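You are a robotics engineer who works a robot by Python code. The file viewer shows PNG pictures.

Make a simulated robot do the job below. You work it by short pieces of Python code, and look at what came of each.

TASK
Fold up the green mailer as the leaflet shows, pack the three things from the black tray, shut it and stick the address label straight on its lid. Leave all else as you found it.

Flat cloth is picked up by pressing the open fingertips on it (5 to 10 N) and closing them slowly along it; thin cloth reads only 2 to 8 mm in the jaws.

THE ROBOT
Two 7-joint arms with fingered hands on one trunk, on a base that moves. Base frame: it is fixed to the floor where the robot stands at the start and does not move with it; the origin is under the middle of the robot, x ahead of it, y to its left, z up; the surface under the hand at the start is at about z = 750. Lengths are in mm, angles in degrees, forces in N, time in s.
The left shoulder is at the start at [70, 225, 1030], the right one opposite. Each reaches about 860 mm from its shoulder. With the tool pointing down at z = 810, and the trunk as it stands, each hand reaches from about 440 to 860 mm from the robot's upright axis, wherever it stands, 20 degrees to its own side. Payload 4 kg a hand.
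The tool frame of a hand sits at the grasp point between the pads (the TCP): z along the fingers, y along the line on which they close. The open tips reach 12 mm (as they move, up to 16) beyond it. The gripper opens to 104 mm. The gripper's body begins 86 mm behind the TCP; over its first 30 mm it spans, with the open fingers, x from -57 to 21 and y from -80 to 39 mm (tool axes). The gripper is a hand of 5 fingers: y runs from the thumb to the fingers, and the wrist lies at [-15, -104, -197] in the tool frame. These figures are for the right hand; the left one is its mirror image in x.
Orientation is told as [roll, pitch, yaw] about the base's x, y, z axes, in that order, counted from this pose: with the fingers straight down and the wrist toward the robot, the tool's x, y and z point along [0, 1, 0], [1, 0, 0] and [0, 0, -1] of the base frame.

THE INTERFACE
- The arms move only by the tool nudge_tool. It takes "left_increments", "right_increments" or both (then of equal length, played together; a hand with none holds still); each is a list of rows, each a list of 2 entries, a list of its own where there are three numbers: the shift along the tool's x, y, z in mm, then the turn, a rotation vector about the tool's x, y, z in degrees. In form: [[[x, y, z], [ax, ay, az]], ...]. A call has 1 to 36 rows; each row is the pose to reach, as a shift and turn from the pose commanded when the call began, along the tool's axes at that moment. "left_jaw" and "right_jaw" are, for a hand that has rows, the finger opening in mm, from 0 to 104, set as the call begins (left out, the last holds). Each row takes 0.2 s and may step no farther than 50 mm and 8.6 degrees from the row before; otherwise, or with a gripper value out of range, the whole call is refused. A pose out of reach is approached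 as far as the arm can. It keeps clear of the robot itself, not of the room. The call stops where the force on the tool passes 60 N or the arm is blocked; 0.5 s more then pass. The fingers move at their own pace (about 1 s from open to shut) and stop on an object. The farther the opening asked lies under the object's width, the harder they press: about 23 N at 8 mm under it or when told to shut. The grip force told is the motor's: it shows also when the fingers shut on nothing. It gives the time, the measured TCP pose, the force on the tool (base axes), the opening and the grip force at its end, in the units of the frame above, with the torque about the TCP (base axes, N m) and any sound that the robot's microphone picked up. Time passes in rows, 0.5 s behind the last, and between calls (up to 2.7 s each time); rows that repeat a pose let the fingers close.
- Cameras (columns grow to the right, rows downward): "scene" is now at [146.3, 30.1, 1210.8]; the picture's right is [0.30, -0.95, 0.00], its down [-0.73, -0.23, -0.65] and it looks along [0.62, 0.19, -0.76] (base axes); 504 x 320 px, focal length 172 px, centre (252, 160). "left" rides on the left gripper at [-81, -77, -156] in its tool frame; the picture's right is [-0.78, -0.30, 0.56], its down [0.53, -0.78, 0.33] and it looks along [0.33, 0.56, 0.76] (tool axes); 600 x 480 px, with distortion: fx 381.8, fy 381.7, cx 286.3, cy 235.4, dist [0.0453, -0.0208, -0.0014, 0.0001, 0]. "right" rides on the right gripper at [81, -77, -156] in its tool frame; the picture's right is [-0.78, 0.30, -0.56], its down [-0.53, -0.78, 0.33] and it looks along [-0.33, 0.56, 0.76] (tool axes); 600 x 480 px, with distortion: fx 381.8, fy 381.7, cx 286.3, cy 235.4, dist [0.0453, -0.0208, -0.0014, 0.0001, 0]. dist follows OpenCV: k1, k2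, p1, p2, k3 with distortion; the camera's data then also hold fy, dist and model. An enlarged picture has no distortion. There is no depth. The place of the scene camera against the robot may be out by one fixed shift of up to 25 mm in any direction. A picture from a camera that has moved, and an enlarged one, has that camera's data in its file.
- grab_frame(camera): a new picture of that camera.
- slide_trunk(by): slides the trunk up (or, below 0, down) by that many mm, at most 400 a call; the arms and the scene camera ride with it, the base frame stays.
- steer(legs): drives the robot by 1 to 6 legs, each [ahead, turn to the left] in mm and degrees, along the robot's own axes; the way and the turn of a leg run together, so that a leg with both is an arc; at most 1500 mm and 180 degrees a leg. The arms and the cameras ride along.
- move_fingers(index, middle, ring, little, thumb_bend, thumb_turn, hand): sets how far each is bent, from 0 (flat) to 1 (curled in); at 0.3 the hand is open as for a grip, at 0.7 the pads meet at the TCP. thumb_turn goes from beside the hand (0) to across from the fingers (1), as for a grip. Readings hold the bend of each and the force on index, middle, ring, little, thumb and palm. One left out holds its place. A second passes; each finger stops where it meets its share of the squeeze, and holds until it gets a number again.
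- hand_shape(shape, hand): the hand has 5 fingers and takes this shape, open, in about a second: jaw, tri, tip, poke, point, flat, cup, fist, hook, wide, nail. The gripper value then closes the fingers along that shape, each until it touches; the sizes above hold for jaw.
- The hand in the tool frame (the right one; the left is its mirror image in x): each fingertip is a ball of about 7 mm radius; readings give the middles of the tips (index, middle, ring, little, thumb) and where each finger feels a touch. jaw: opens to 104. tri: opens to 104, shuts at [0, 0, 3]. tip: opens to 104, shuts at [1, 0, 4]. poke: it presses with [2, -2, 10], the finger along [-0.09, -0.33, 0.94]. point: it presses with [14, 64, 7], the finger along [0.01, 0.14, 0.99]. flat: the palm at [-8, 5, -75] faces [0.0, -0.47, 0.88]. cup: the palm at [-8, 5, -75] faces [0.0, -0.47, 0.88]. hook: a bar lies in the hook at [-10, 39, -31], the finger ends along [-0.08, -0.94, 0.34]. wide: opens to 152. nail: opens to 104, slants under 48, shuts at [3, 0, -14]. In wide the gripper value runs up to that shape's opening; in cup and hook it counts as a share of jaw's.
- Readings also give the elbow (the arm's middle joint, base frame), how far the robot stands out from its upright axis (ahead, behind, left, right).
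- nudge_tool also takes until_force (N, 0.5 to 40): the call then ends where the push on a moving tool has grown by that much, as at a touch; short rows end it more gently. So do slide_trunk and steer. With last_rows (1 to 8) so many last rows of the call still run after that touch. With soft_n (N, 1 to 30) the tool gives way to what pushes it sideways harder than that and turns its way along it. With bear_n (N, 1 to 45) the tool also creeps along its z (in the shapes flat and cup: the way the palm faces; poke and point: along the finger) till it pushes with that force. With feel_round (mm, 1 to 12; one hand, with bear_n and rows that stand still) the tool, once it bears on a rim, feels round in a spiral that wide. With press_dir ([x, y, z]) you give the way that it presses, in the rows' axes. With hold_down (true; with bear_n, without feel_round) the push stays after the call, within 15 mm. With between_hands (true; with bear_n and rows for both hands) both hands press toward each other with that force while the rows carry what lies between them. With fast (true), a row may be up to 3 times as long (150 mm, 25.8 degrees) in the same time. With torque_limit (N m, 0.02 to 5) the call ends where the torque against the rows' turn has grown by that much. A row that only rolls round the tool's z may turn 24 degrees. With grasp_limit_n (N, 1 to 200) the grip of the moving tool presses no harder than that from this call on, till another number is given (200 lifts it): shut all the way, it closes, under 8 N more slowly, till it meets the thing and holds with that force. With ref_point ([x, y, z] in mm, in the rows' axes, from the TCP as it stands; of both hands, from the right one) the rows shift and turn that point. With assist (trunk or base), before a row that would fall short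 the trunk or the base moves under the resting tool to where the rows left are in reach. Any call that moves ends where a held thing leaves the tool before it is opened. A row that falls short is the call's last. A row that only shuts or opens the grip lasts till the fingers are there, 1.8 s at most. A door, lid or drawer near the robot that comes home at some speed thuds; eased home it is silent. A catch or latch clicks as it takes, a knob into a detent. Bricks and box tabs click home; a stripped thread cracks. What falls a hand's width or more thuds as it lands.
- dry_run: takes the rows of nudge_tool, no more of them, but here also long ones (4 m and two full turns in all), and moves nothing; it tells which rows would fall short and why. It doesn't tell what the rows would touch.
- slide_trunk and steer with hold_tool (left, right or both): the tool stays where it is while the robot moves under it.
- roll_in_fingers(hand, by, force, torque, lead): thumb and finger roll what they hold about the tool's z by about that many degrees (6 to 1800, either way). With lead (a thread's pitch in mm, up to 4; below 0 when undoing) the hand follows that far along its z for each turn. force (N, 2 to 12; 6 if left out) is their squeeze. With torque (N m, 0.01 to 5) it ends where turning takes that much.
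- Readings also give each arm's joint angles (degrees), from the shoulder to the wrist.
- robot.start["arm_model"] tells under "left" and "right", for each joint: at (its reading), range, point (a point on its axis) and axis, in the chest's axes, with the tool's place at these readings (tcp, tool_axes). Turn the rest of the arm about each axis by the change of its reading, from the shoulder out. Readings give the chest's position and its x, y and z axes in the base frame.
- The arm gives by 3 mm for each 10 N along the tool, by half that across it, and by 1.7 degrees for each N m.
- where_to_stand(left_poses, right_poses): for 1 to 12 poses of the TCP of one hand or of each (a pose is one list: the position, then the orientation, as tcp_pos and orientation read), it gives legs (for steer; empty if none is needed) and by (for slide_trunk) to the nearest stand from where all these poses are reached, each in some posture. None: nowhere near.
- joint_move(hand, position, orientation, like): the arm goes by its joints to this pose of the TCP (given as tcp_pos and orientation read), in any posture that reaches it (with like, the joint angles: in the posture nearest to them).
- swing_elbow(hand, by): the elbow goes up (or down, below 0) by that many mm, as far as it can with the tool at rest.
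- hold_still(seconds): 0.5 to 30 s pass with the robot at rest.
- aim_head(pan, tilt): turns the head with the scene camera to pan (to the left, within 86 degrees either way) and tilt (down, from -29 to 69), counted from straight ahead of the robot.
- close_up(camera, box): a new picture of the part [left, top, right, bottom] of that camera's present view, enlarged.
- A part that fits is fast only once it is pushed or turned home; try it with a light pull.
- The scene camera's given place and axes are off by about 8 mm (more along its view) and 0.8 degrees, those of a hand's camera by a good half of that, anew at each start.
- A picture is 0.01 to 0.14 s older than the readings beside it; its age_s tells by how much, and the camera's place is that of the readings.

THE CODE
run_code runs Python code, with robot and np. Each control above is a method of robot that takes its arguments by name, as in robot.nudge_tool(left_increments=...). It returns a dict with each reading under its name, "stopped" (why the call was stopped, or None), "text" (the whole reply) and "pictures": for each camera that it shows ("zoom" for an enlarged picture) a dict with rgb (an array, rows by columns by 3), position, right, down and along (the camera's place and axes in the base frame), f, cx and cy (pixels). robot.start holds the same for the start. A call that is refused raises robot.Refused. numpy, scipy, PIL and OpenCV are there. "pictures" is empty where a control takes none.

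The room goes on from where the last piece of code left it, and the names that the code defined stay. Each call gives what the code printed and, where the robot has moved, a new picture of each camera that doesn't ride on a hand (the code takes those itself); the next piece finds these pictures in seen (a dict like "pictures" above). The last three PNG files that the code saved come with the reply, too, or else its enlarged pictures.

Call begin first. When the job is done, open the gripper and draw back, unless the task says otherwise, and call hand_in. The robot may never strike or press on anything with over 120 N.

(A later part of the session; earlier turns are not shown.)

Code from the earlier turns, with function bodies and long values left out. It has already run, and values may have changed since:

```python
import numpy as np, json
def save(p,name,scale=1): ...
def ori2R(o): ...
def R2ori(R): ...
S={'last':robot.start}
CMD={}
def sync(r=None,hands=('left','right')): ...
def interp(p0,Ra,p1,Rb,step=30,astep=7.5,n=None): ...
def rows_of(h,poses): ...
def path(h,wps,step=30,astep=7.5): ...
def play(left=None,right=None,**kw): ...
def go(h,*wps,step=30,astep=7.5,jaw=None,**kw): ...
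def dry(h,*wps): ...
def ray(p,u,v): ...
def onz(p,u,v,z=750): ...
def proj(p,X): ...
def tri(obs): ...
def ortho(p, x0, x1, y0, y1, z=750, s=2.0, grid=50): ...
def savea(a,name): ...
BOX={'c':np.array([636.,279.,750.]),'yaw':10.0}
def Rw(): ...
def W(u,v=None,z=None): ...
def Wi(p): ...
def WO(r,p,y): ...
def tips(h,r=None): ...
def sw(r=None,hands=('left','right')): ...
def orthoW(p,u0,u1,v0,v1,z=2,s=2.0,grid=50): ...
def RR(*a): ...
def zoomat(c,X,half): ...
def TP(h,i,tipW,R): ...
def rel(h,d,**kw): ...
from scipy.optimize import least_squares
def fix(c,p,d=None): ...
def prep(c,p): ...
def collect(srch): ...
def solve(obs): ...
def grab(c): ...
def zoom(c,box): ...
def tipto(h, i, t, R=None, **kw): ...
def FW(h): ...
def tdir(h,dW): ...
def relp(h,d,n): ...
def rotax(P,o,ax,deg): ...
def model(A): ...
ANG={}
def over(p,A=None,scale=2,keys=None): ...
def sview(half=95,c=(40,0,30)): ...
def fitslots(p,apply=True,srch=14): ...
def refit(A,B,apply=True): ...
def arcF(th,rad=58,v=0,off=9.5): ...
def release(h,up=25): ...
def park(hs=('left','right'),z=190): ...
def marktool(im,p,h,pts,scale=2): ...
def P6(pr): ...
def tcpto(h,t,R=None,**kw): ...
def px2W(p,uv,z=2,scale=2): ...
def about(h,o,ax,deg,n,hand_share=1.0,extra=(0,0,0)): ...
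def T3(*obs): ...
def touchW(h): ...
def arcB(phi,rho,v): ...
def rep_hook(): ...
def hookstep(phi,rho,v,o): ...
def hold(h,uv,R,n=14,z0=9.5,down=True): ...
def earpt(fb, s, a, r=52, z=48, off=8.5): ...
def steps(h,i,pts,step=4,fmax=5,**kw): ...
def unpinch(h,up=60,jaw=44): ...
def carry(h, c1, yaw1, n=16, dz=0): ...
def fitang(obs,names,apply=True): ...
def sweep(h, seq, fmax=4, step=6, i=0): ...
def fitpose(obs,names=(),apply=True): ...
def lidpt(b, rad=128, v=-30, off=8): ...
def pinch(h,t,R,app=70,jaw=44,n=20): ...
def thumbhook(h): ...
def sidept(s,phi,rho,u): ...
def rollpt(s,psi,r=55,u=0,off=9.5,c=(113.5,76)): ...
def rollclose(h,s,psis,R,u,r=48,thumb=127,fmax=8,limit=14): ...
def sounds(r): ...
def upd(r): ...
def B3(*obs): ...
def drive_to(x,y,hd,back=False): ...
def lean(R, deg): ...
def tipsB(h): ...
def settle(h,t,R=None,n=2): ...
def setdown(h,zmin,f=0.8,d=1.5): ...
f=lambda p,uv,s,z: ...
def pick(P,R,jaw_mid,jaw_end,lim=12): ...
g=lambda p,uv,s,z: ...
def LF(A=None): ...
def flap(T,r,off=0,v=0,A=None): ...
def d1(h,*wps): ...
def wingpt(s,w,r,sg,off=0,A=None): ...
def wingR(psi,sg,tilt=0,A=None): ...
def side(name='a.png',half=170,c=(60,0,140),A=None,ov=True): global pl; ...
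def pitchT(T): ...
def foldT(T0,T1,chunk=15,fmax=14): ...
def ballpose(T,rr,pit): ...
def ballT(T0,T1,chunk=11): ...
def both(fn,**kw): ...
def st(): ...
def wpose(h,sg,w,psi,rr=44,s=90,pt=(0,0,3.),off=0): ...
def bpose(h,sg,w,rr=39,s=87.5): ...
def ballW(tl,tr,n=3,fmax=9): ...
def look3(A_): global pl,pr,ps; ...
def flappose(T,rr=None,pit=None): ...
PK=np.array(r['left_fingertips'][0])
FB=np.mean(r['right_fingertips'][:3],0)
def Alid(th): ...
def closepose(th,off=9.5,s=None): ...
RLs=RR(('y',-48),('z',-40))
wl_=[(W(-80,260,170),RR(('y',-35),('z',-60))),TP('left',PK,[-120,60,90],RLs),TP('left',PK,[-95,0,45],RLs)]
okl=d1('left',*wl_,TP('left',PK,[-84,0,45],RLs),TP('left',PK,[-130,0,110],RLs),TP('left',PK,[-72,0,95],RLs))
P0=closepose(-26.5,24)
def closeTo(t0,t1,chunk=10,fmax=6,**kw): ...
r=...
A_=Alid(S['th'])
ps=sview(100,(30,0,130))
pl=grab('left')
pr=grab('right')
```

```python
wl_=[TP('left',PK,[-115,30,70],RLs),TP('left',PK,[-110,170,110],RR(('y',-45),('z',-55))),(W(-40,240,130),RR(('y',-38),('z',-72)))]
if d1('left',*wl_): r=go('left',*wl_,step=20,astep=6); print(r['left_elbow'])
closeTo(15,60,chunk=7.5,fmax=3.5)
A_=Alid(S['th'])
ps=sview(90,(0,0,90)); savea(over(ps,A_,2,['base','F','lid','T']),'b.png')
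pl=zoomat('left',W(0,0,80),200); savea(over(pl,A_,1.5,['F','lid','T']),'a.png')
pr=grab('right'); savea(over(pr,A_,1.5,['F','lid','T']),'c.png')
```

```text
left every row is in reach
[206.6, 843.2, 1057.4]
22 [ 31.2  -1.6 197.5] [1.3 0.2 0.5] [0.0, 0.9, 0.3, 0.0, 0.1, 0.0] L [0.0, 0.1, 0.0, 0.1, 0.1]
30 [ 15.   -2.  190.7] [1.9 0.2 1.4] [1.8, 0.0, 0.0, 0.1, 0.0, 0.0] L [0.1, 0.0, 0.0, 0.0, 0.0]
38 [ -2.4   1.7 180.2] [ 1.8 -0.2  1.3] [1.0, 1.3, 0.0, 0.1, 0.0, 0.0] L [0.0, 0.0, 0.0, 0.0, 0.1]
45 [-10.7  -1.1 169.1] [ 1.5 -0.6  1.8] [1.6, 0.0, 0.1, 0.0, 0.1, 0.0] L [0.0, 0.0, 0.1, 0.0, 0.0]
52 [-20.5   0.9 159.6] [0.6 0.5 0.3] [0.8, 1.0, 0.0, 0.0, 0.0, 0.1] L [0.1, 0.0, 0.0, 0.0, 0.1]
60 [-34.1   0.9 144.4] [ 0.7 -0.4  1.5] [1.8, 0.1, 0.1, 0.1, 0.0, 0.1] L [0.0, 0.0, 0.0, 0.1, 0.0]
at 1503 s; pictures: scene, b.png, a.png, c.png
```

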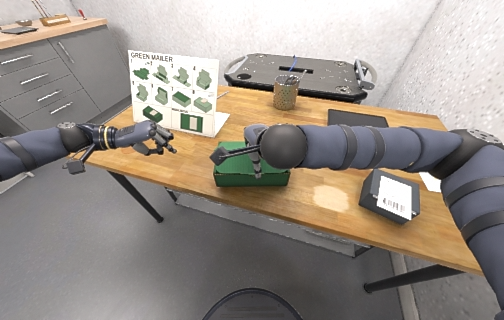

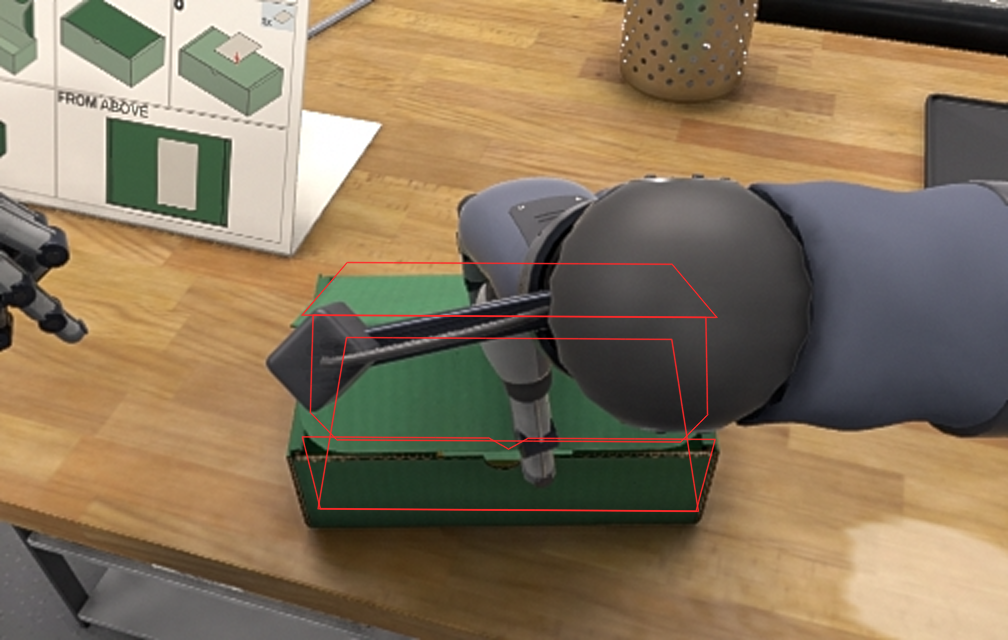

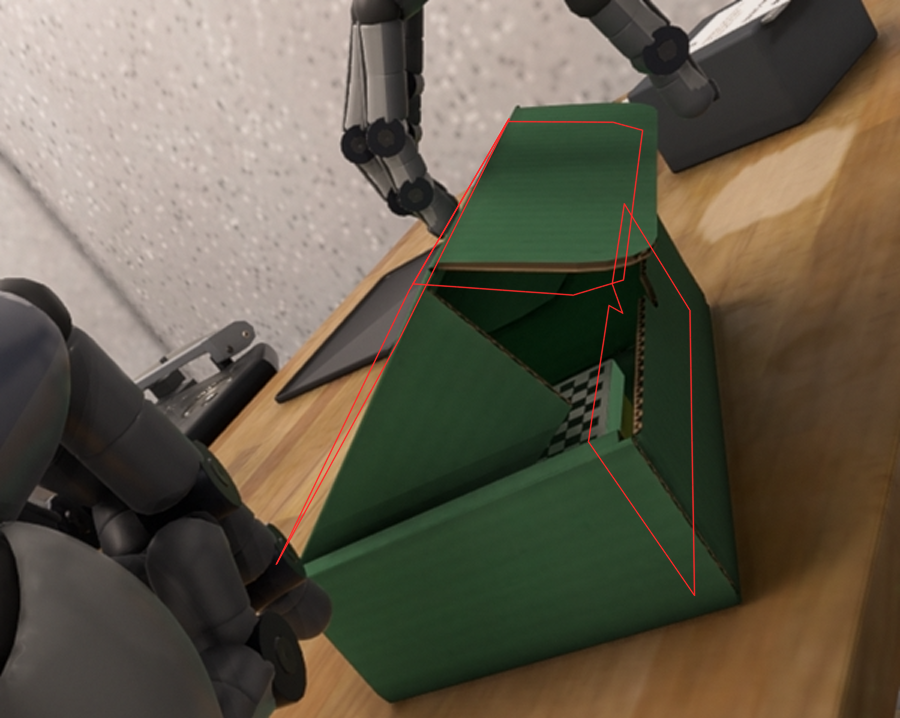

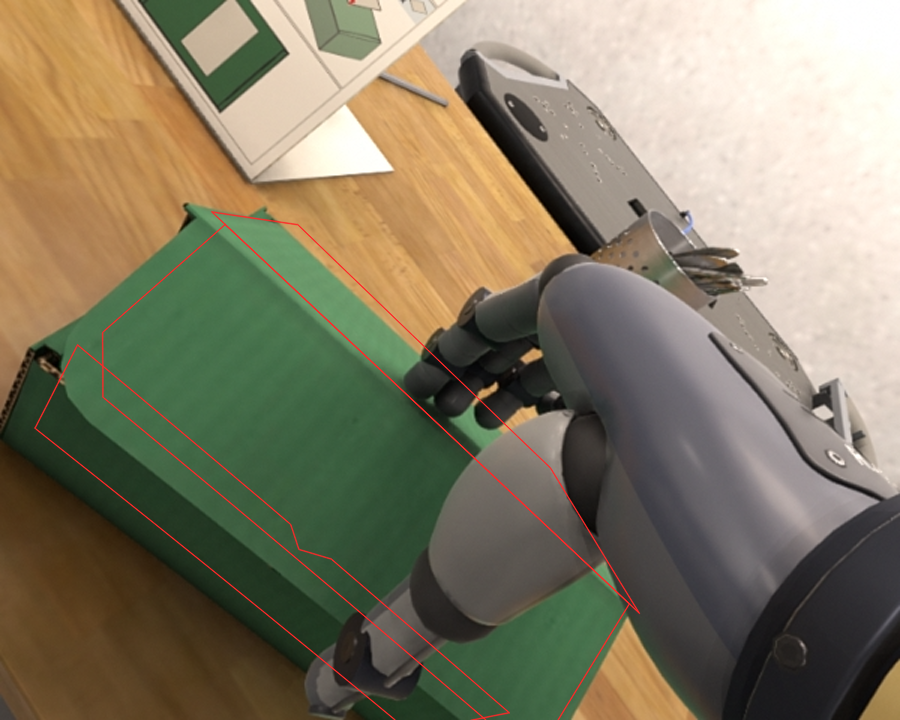

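```python
ANG.update(B=90,lid=56)
fitpose([(ps,2,'F',0,(701,521)),(ps,2,'F',6,(306,526)),(ps,2,'F',1,(716,447)),(ps,2,'F',5,(291,456)),(ps,2,'lid',2,(291,325)),(ps,2,'B',2,(319,276)),
(pl,1.5,'F',6,(738,598)),(pl,1.5,'F',5,(638,438)),(pl,1.5,'F',0,(707,305)),(pl,1.5,'lid',1,(515,107)),(pl,1.5,'lid',2,(428,268)),(pl,1.5,'T',3,(650,250)),(pl,1.5,'wl',4,(569,402)),
(pr,1.5,'lid',2,(188,205)),(pr,1.5,'F',5,(36,352)),(pr,1.5,'T',3,(97,425))],['lid','T','wl','F'])
H,C,d,n=LF(); print((tips('right')[0]-H)@d,(tips('right')[0]-H)@n)
savea(over(pl,ANG,1.5,['F','lid','T','wl','base']),'a.png')
```

```text
d [-11.2   2.7   1.9] {'lid': 57.9, 'T': 69.4, 'wl': 96.5, 'F': 89.8} res [ -6.  -1.   8.   2.  -2.   1.   5.   1.   2.  -1.   4.   1.  -1. -12.  -8. -12.  -5.   0.  -4.  -0.  -0.  -4.  -2.   6.  -4.   0.  -0.   4.   4.
  11. -20. -14.] {'c': array([629.2, 364.1, 750. ]), 'yaw': np.float64(8.443667287759826)}
122.26767827666322 -7.259999206778492
at 1503 s; pictures: a.png
```

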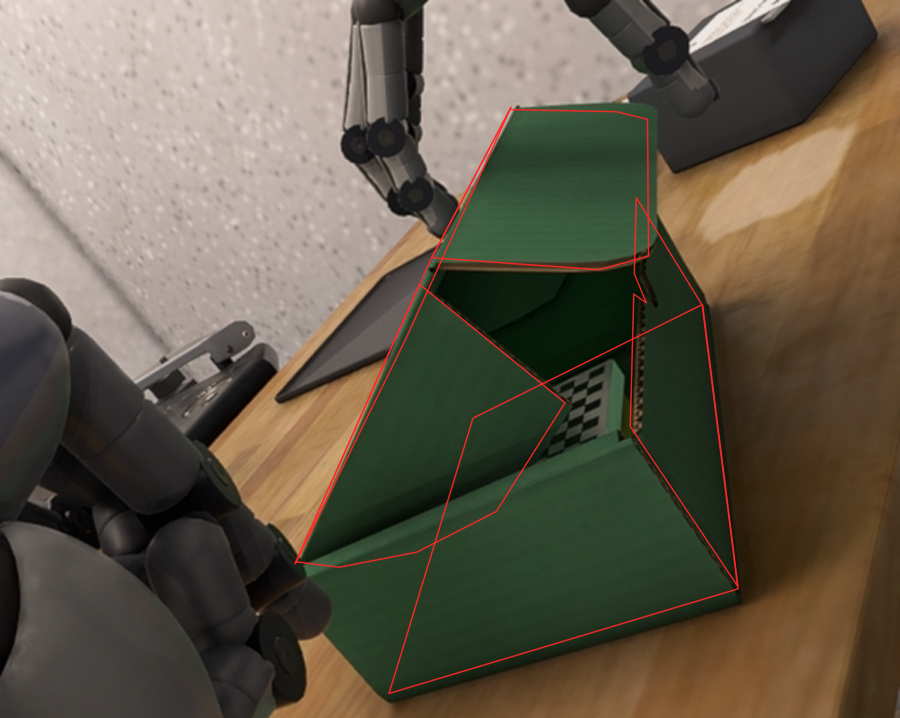

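```python
FB=np.array(S['last']['right_fingertips'][0]); FBv=(tips('right')[0])[1]
def closepose(th,off=7.5,s=None):
    H,C,d,n=LF(Alid(th)); s=s or np.interp(th,[58,90],[122,120])
    R=RR(('y',-14),('z',12))
    return (W(H+d*s-n*off+[0,FBv,0])-R@FB,R)
print(Wi(closepose(58)[0]),Wi(CMD['right'][0]))
closeTo(58,79,chunk=7,fmax=4)
pl=zoomat('left',W(0,0,80),200); savea(over(pl,Alid(S['th']),1.5,['F','lid','T']),'b.png')
for k in range(2):
    r=upd(robot.hold_still(seconds=10)); print(r['right_mean force'],r['right_finger forces'])
closeTo(S['th'],42,chunk=8,fmax=4)
pl=zoomat('left',W(0,0,80),200); savea(over(pl,Alid(50),1.5,['F','lid','T']),'a.png')
```

```text
[-58.3   0.8 140.1] [-57.3   0.5 138.8]
65 [-30.7  -1.5 133.4] [ 0.4 -0.5  2.5] [0.6, 0.8, 0.0, 0.0, 0.1, 0.1] L [0.0, 0.1, 0.1, 0.0, 0.0]
72 [-38.   -2.2 119.6] [-0.2 -0.8  2. ] [0.0, 1.8, 0.1, 0.0, 0.0, 0.1] L [0.0, 0.1, 0.0, 0.0, 0.0]
79 [-41.2  -3.1 106.8] [-0.1 -0.9  1.7] [0.3, 1.2, 0.0, 0.0, 0.0, 0.0] L [0.0, 0.1, 0.1, 0.0, 0.0]
[0.07, 0.03, 0.97] [0.5, 0.5, 0.0, 0.1, 0.0, 0.0]
[0.25, -0.01, 0.81] [0.3, 0.6, 0.1, 0.0, 0.0, 0.0]
72 [-36.7  -1.6 120.1] [ 0.3 -0.   1. ] [0.6, 0.1, 0.0, 0.0, 0.1, 0.0] L [0.1, 0.0, 0.0, 0.0, 0.0]
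64 [-30.7  -1.3 134. ] [-0.4  0.3  0.2] [0.0, 0.0, 0.1, 0.0, 0.0, 0.1] L [0.1, 0.0, 0.0, 0.1, 0.1]
57 [-22.6  -0.9 147.1] [ 0.6 -0.7  0.7] [0.0, 0.1, 0.0, 0.0, 0.0, 0.1] L [0.1, 0.0, 0.0, 0.0, 0.1]
49 [-12.7  -1.9 161.1] [0.5 0.5 0.3] [0.0, 0.0, 0.0, 0.0, 0.1, 0.0] L [0.0, 0.0, 0.1, 0.0, 0.0]
42 [ -1.2  -2.1 170.7] [-0.4 -1.5 -0.4] [0.1, 0.0, 0.1, 0.0, 0.1, 0.0] L [0.1, 0.1, 0.0, 0.1, 0.0]
at 1534 s; pictures: scene, b.png, a.png
```

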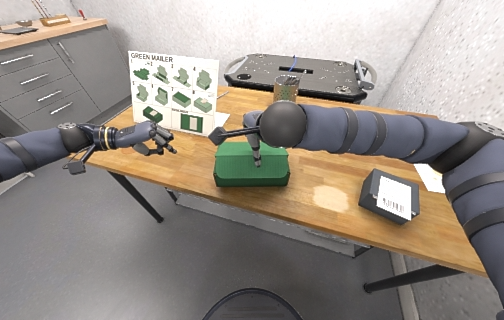

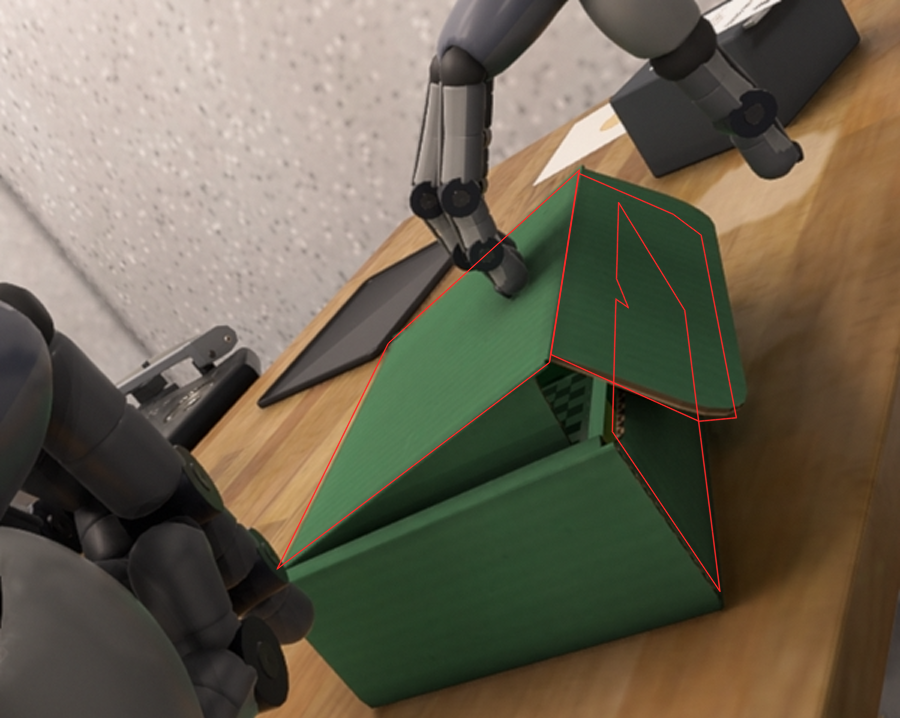

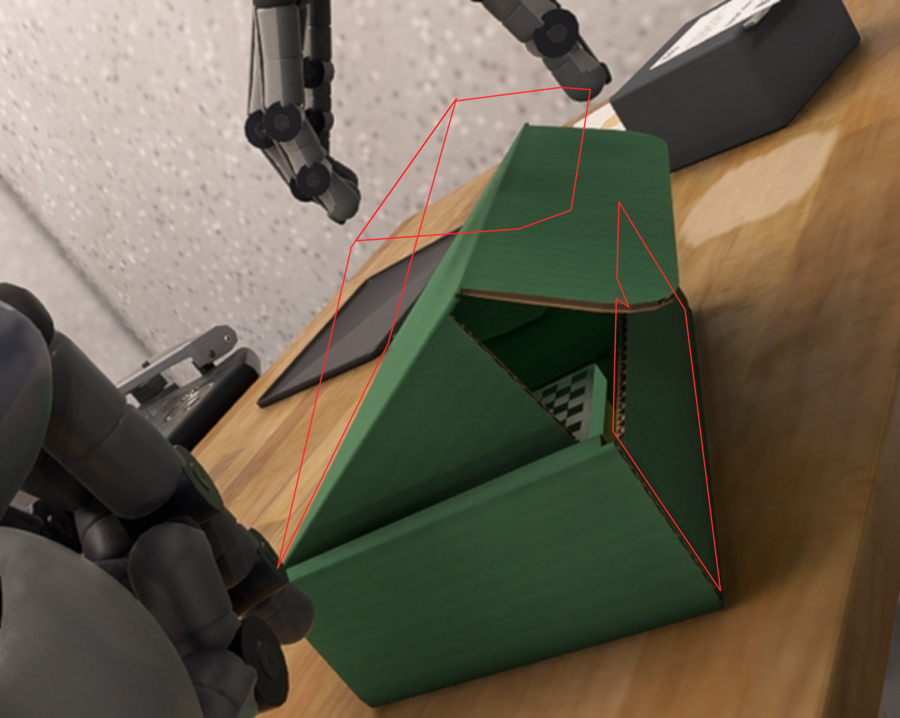

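```python
r=go('right',(W(30,-30,230),RR(('y',-10),('z',30))))
upd(robot.hand_shape(shape='poke',hand='right')); r=play(right=[CMD['right']]*3); PKR=np.array(r['right_fingertips'][0]); print(PKR)
RRs=RR(('y',-19),('z',88))
wr_=[TP('right',PKR,[95,0,150],RRs)]
if d1('right',*wr_,TP('right',PKR,[92,0,50],RRs)):
    r=go('right',*wr_,step=20,astep=6); r=rel('right',np.array([92,0,110])-tips('right')[0])
    r=rel('right',[0,0,-62],step=5,until_force=3); print(tips('right')[0],r['right_finger forces'],r['right_elbow'])
pl=zoomat('left',W(0,0,80),200); save(pl,'a.png',1.5)
ps=sview(70,(0,0,70)); save(ps,'b.png',2)
pr=grab('right'); save(pr,'c.png',1.5)
```

```text
[2.4 1.7 3.2]
right every row is in reach
[92.8 -2.4 47.1] [0.0, 0.0, 0.0, 0.0, 0.1, 0.0] [480.7, 68.3, 955.9]
at 1545 s; pictures: scene, a.png, b.png, c.png
```

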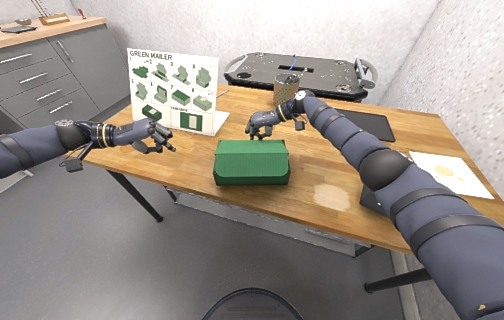

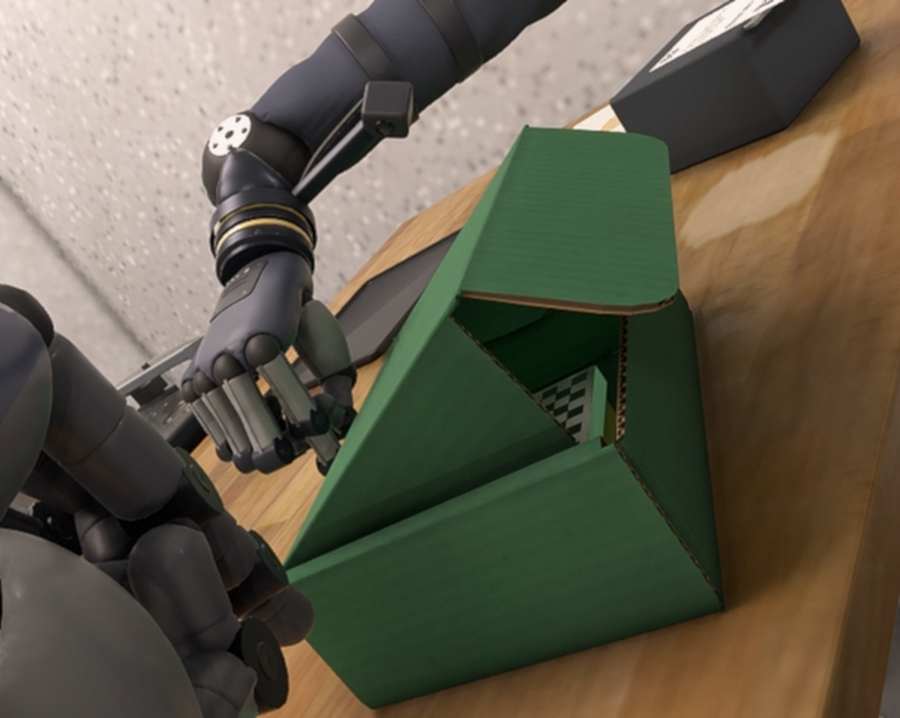

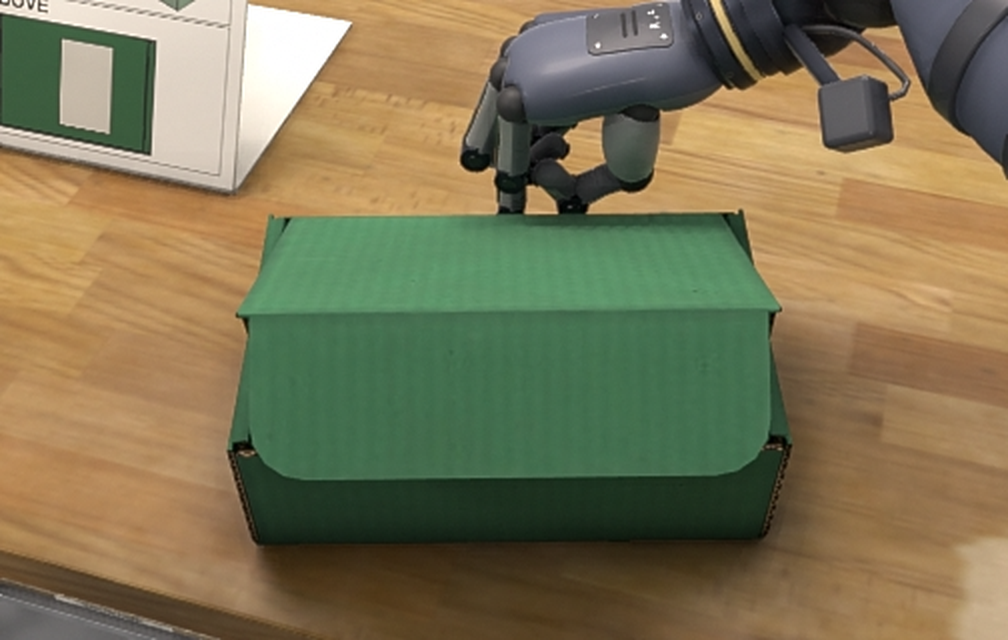

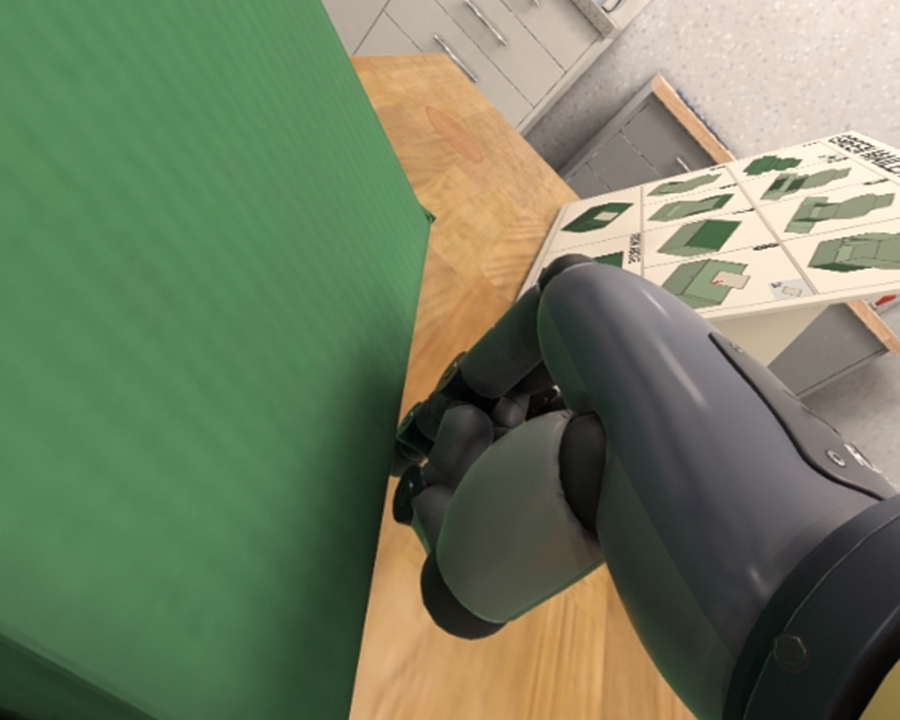

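```python
ANG.update(lid=64,T=69)
fitpose([(ps,2,'F',0,(765,537)),(ps,2,'F',6,(257,543)),(ps,2,'F',1,(786,445)),(ps,2,'F',5,(233,451)),(ps,2,'lid',2,(237,316)),(ps,2,'lid',1,(780,309)),(ps,2,'lid',0,(724,214)),(ps,2,'lid',3,(290,219)),(ps,2,'T',3,(295,478)),(ps,2,'T',2,(725,474)),
(pl,1.5,'F',6,(720,603)),(pl,1.5,'F',5,(620,443)),(pl,1.5,'lid',1,(528,126)),(pl,1.5,'lid',2,(458,294)),(pl,1.5,'T',3,(675,296))],['lid','T','B'])
print(tips('right'))
for k in range(6):
    r=play(right=relp('right',[-1.5,0,0],1)*2); print(tips('right')[0],r['right_finger forces'])
    if max(r['right_finger forces'])>0.35 or tips('right')[0][0]<84.5: break
def guide(th,T,rr=52,off=8.5,R=None):
    A=dict(ANG,lid=th+90-ANG['B']); return TP('left',PK,flap(T,rr,-off,A=A),RLs if R is None else R)
TH0=ANG['lid']+ANG['B']-90; print(TH0,[np.round(Wi(guide(*a)[0]),1) for a in ((TH0,ANG['T']),(61,80),(58,92),(58,104),(63,104),(67,102))])
wl_=[TP('left',PK,[-125,170,140],RR(('y',-45),('z',-55))),guide(TH0,ANG['T'],off=30)]
if d1('left',*wl_,guide(58,104),guide(67,102)):
    r=go('left',*wl_,step=20,astep=6); print(tips('left')[0])
pl=grab('left'); savea(over(pl,ANG,1.5,['F','lid','T']),'a.png')
```

```text
d [-1.5  0.4 -0.7] {'lid': 64.2, 'T': 66.8, 'B': 90.0} res [-8.  2.  3.  2. -4.  0.  2.  0. -2.  0.  1.  2. -5. -0.  0. -1. -9.  2.  9.  1.  1. -8. -7. -8. -2. -2. -3.  0.  0.  3.] {'c': array([627.6, 364.5, 750. ]), 'yaw': np.float64(7.785442695838014)}
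[[ 94.3  -1.9  47.1]
 [105.1 -24.   93.6]
 [121.3 -29.3 100.4]
 [134.  -33.9 105.8]
 [ 90.6 -20.9  87.6]]
[92.1 -2.5 48.9] [0.0, 0.0, 0.1, 0.0, 0.0, 0.0]
[90.2 -2.5 47.2] [0.0, 0.0, 0.1, 0.1, 0.0, 0.0]
[87.6 -2.6 48.4] [0.1, 0.1, 0.0, 0.1, 0.0, 0.0]
[88.7 -4.  47.9] [0.1, 0.0, 0.0, 0.0, 0.0, 0.0]
[86.4 -3.  48.1] [0.0, 0.0, 0.0, 0.0, 0.1, 0.0]
[86.2 -2.4 47.8] [1.4, 0.0, 0.1, 0.0, 0.5, 0.1]
64.17830746528142 [array([-102.3,    3. ,  111. ]), array([-93.3,   3. , 110.6]), array([-83.6,   3. , 111.3]), array([-74.4,   3. , 105.1]), array([-76.5,   3. ,  92.1]), array([-79.1,   3. ,  82.2])]
left every row is in reach
[-118.6   -0.6  127. ]
at 1553 s; pictures: scene, a.png
```

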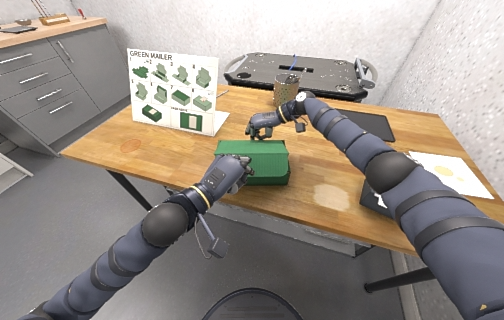

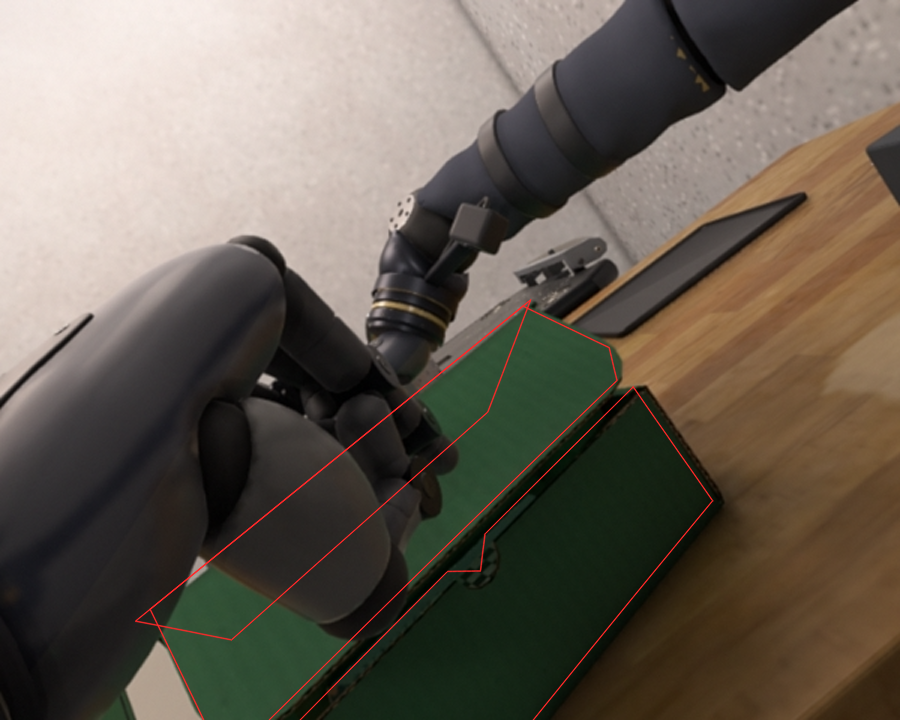

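```python
BOX['c']=W(-1.5,0,0)
r=go('left',guide(TH0,67,off=11),step=4); 
OFFL=np.clip(CMD['left'][0]-np.array(r['left_tcp_pos']),-3,3)*0.7; print(OFFL)
def gseq(a,b,n): 
    out=[]
    for t in np.linspace(0,1,n+1)[1:]:
        p,R=guide(a[0]+(b[0]-a[0])*t,a[1]+(b[1]-a[1])*t); out.append((p+OFFL,R))
    return out
prev=(TH0,64)
for nx in ((63,72),(61,82),(58.5,92)):
    r=play(left=gseq(prev,nx,4)); prev=nx
    print(nx,tips('left')[0],FW('left'),r['left_finger forces'],r['right_finger forces'])
A_=dict(ANG,lid=58.5,T=92)
pl=grab('left'); savea(over(pl,A_,1.5,['F','lid','T']),'a.png')
ps=sview(70,(0,0,70)); savea(over(ps,A_,2,['F','lid','T']),'b.png')
```

```text
[ 1.2  0.6 -1.4]
(63, 72) [-100.    -1.4  106.9] [-1.2  0.2  1. ] [0.7, 0.1, 0.0, 0.0, 0.0, 0.0] [0.6, 0.0, 0.1, 0.0, 0.0, 0.0]
(61, 82) [-92.3  -0.3 105.1] [-1.7  0.7  0.3] [1.3, 0.0, 0.0, 0.1, 0.1, 0.0] [0.0, 0.1, 0.0, 0.0, 0.3, 0.0]
(58.5, 92) [-85.2   0.9 107.5] [-0.  -0.9  0.1] [1.3, 0.0, 0.0, 0.0, 0.0, 0.1] [1.3, 0.0, 0.0, 0.0, 0.0, 0.0]
at 1558 s; pictures: scene, a.png, b.png
```

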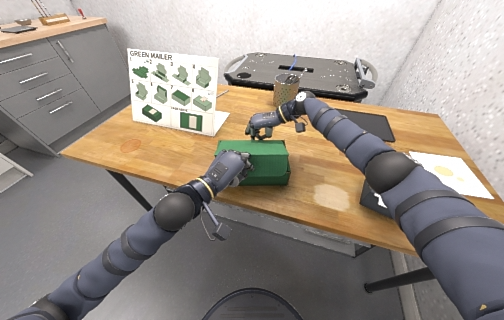

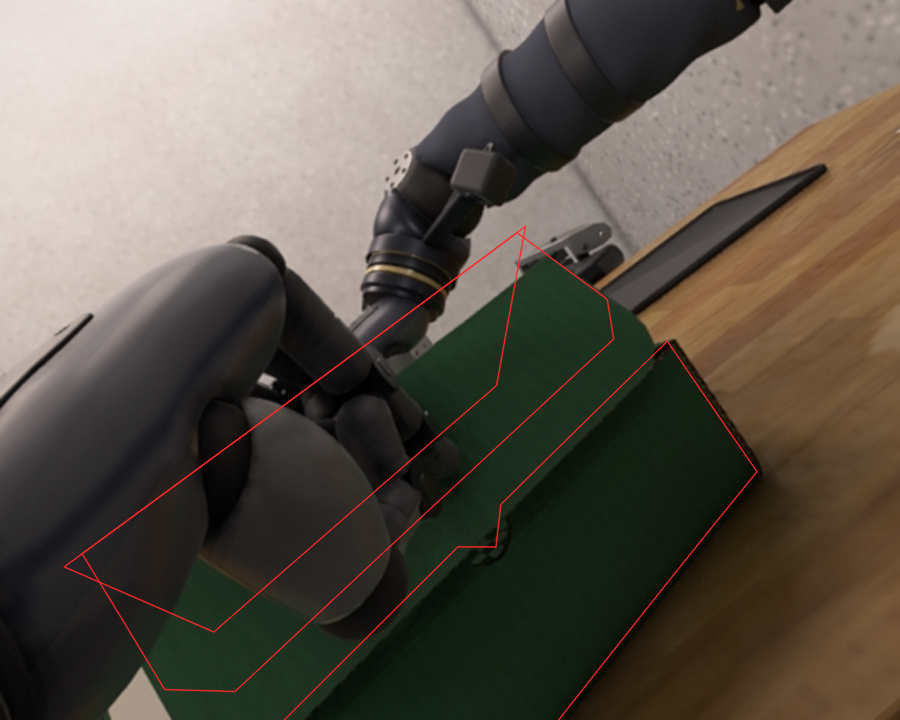

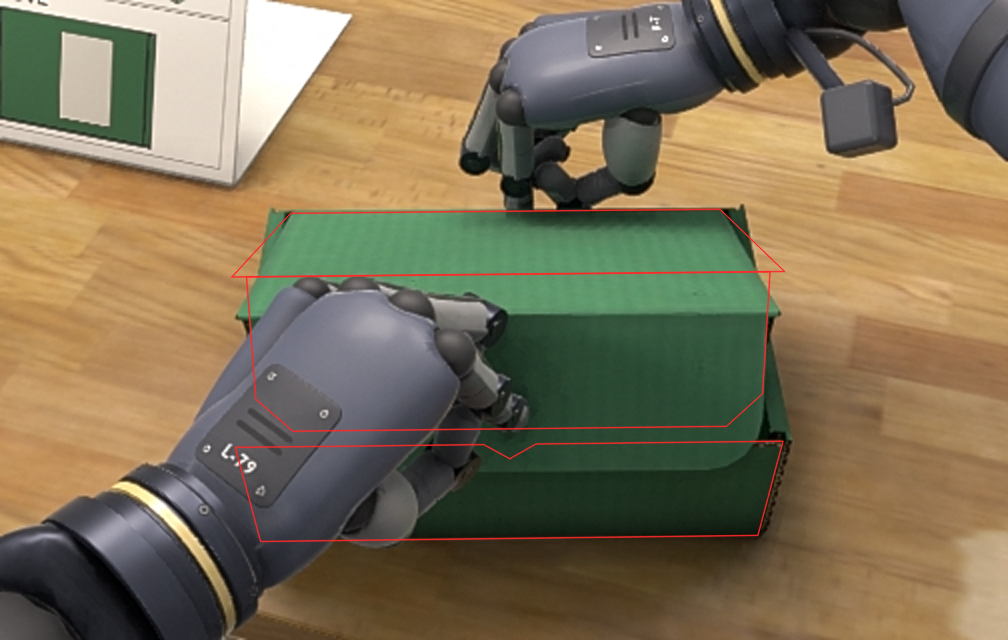

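```python
ANG.update(lid=65,T=84)
fitpose([(ps,2,'F',0,(765,533)),(ps,2,'F',1,(786,441)),(ps,2,'lid',2,(236,317)),(ps,2,'lid',1,(780,314)),(ps,2,'lid',0,(725,208)),(ps,2,'lid',3,(291,213)),(ps,2,'T',2,(715,468)),
(pl,1.5,'F',0,(760,470)),(pl,1.5,'F',1,(671,343)),(pl,1.5,'lid',1,(549,255)),(pl,1.5,'T',2,(652,360))],['lid','T'])
H,C,d,n=LF(); P=tips('left')[0]; q=P-C; e=(flap(ANG['T'],50)-flap(ANG['T'],0))/50; print('r',q@e,'off',np.linalg.norm((q-e*(q@e))[[0,2]]),'tip',flap(ANG['T'],65))
for k in range(3):
    r=play(left=about('left',(H[0],0,H[2]),[0,1,0],2.5,3,hand_share=0,extra=(1.0,0,0)))
    print(tips('left')[0],r['left_finger forces'],r['right_finger forces'])
pl=grab('left'); savea(over(pl,ANG,1.5,['F','lid','T']),'a.png')
ps=sview(70,(0,0,70)); savea(over(ps,ANG,2,['F','lid','T']),'b.png')
```

```text
d [ 0.6 -0.4 -0.4] {'lid': 65.4, 'T': 82.2} res [-8.  2. -4.  0. -0. -0.  1. -0. -4.  1.  1. -2. 10. -0. -3.  1. -4. -2.  5. -7. -0.  3.] {'c': array([626.8, 363.9, 750. ]), 'yaw': np.float64(7.370271317504624)}
r 36.65970762610915 off 10.301279031561297 tip [-93.2   0.   78.6]
[-83.6   0.1 113.4] [2.4, 0.1, 0.0, 0.1, 0.0, 0.0] [0.6, 0.1, 0.0, 0.0, 0.3, 0.1]
[-79.2  -0.2 122.9] [2.1, 0.1, 0.1, 0.0, 0.1, 0.0] [0.8, 0.0, 0.0, 0.0, 0.1, 0.1]
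[-77.6   0.  128.4] [1.5, 0.0, 0.0, 0.1, 0.0, 0.1] [1.0, 0.0, 0.0, 0.0, 0.0, 0.0]
at 1561 s; pictures: scene, a.png, b.png
```

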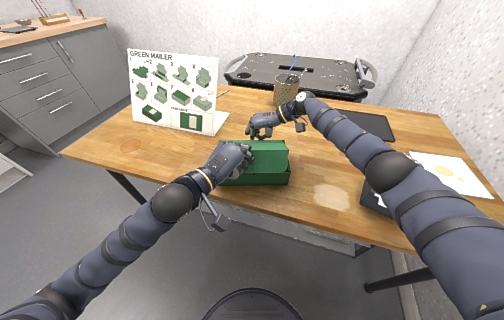

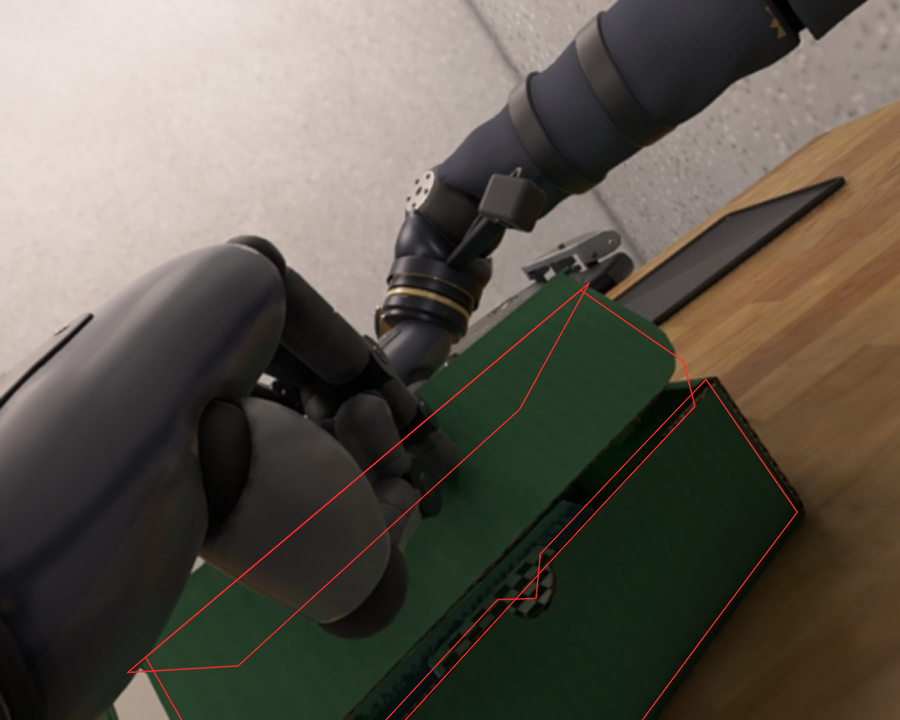

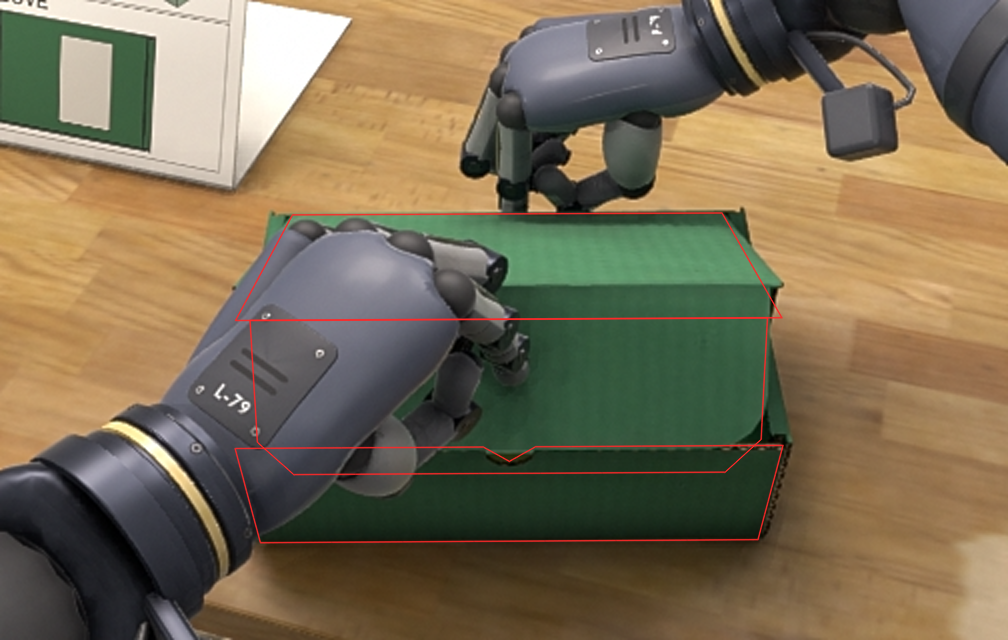

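```python
def fitLT(obs):
    def res(x):
        M=model(dict(ANG,lid=x[0],T=x[1]))
        return np.concatenate([(proj(p,W(M[k][i]))[0]+.5)*s-.5-np.array(uv) for p,s,k,i,uv in obs])
    s=least_squares(res,[ANG['lid'],ANG['T']]); ANG.update(lid=float(s.x[0]),T=float(s.x[1])); print(s.x,np.round(s.fun))
def contact():
    H,C,d,n=LF(); P=tips('left')[0]; q=P-C; e=(flap(ANG['T'],50)-flap(ANG['T'],0))/50; rr=q@e; off=np.linalg.norm((q-e*rr)[[0,2]]); print('r',rr,'off',off,'tip',flap(ANG['T'],65)); return rr,off-1
fitLT([(ps,2,'lid',1,(783,286)),(ps,2,'lid',2,(233,288)),(ps,2,'T',2,(722,445)),(pl,1.5,'lid',1,(567,272)),(pl,1.5,'T',2,(672,380))])
rr,off=contact()
th0,T0=ANG['lid'],ANG['T']
OFFL=CMD['left'][0]-guide(th0,T0,rr,off)[0]; print(OFFL)
def gseq(a,b,n): 
    out=[]
    for t in np.linspace(0,1,n+1)[1:]:
        p,R=guide(a[0]+(b[0]-a[0])*t,a[1]+(b[1]-a[1])*t,rr,off); out.append((p+OFFL,R))
    return out
prev=(th0,T0)
for nx in ((59.5,97),(58.5,109)):
    r=play(left=gseq(prev,nx,4)); prev=nx
    print(nx,tips('left')[0],FW('left'),r['left_finger forces'],r['right_finger forces'])
A_=dict(ANG,lid=58.5,T=105)
pl=grab('left'); savea(over(pl,A_,1.5,['F','lid','T']),'a.png')
ps=sview(70,(0,0,70)); savea(over(ps,A_,2,['F','lid','T']),'b.png')
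```

```text
[60.5 84.9] [ 1.  2. -0.  2.  5.  1.  0. -6. -3.  1.]
r 27.28575003111118 off 12.413026798324863 tip [-89.6   0.   90.9]
[ 4.1  0.8 -2. ]
(59.5, 97) [-80.4   3.9 122.6] [-2.   0.2  0.9] [2.1, 0.0, 0.0, 0.0, 0.1, 0.0] [1.0, 0.1, 0.0, 0.0, 0.2, 0.0]
(58.5, 109) [-76.2   4.4 119.2] [-2.8 -1.5  1.6] [3.5, 0.0, 0.1, 0.1, 0.0, 0.0] [1.8, 0.0, 0.0, 0.0, 0.2, 0.0]
at 1564 s; pictures: scene, a.png, b.png
```

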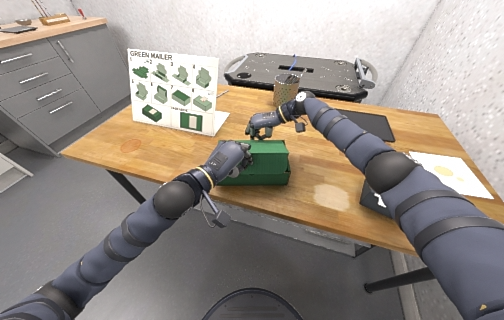

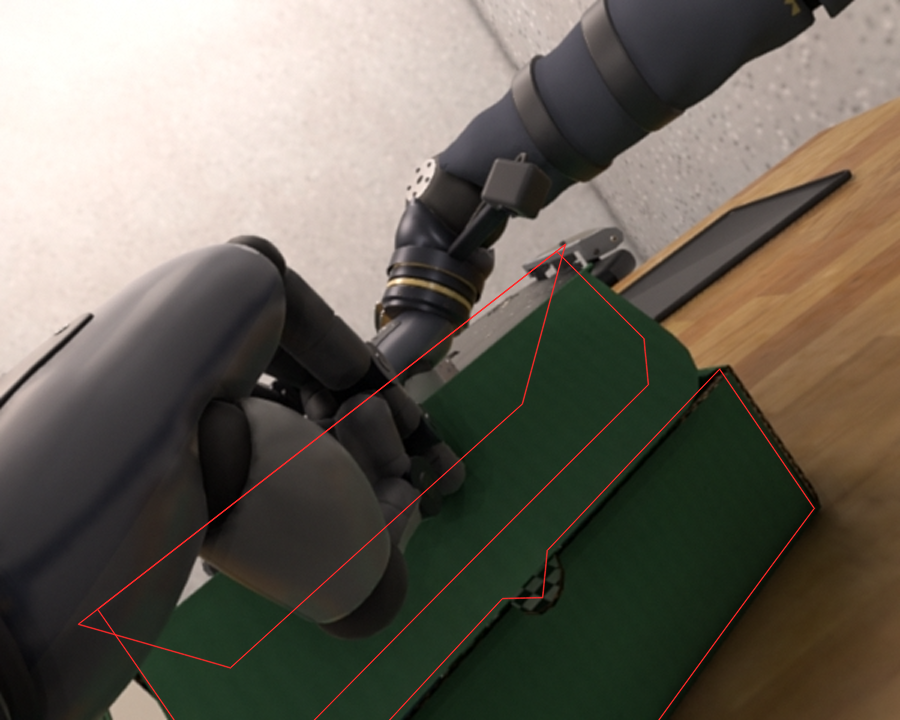

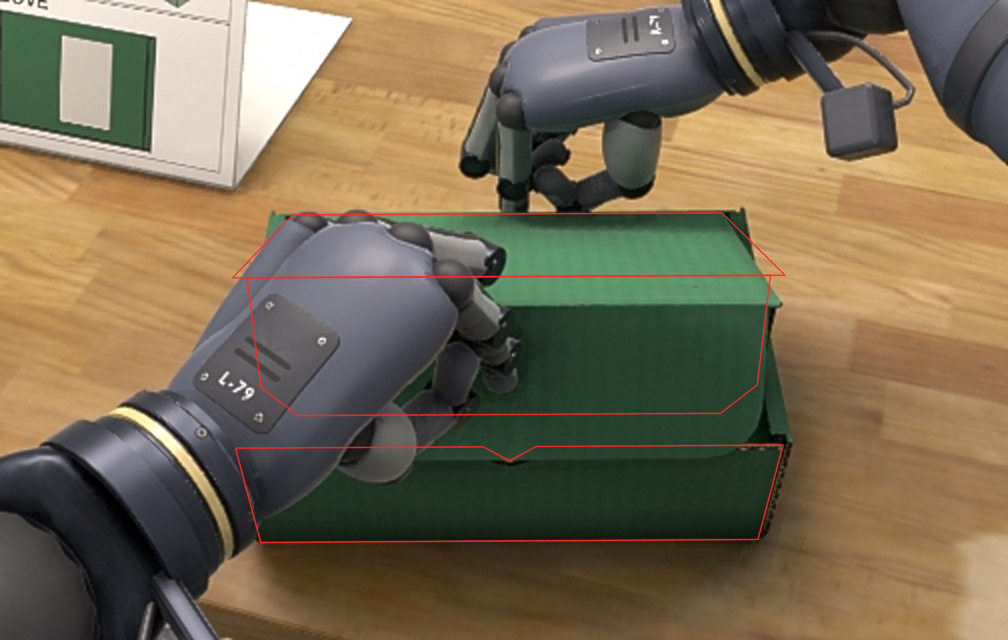

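```python
print(S['last']['left_fingertips'][0],PK)
r=rel('left',[-14,0,2],step=3); r=rel('left',[-22,0,10],step=6)
RL2=RR(('y',-78),('z',-22))
w=TP('left',PK,[-125,0,115],RL2)
if d1('left',w,TP('left',PK,[-70,0,105],RL2),TP('left',PK,[-72,0,82],RL2)):
    R=Rw().T@RL2; print('thumb',np.round(R@[0,-55,-60]),'cam',np.round(R@[-81,-77,-156]),'wrist',np.round(R@[15,-104,-197]))
    r=go('left',w,step=10,astep=5); print(r['left_elbow'],r['left_joint angles'],tips('left')[0],r['left_fingertips'][0])
pl=grab('left'); savea(over(pl,ANG,1.5,['F']),'a.png')
ps=sview(70,(0,0,70)); savea(over(ps,ANG,2,['F']),'b.png')
```

```text
[-4.3, -9.1, -1.6] [-1.8  0.   3.4]
left every row is in reach
thumb [-65.  26. -41.] cam [-187.  -12.  -43.] wrist [-193.   94.  -61.]
[-6.2, 470.7, 757.4] [-25.2, -5.1, -24.3, 124.5, -32.9, 13.4, 19.5] [-129.3   -2.4  117. ] [-3.2, 1.8, 2.1]
at 1569 s; pictures: scene, a.png, b.png
```

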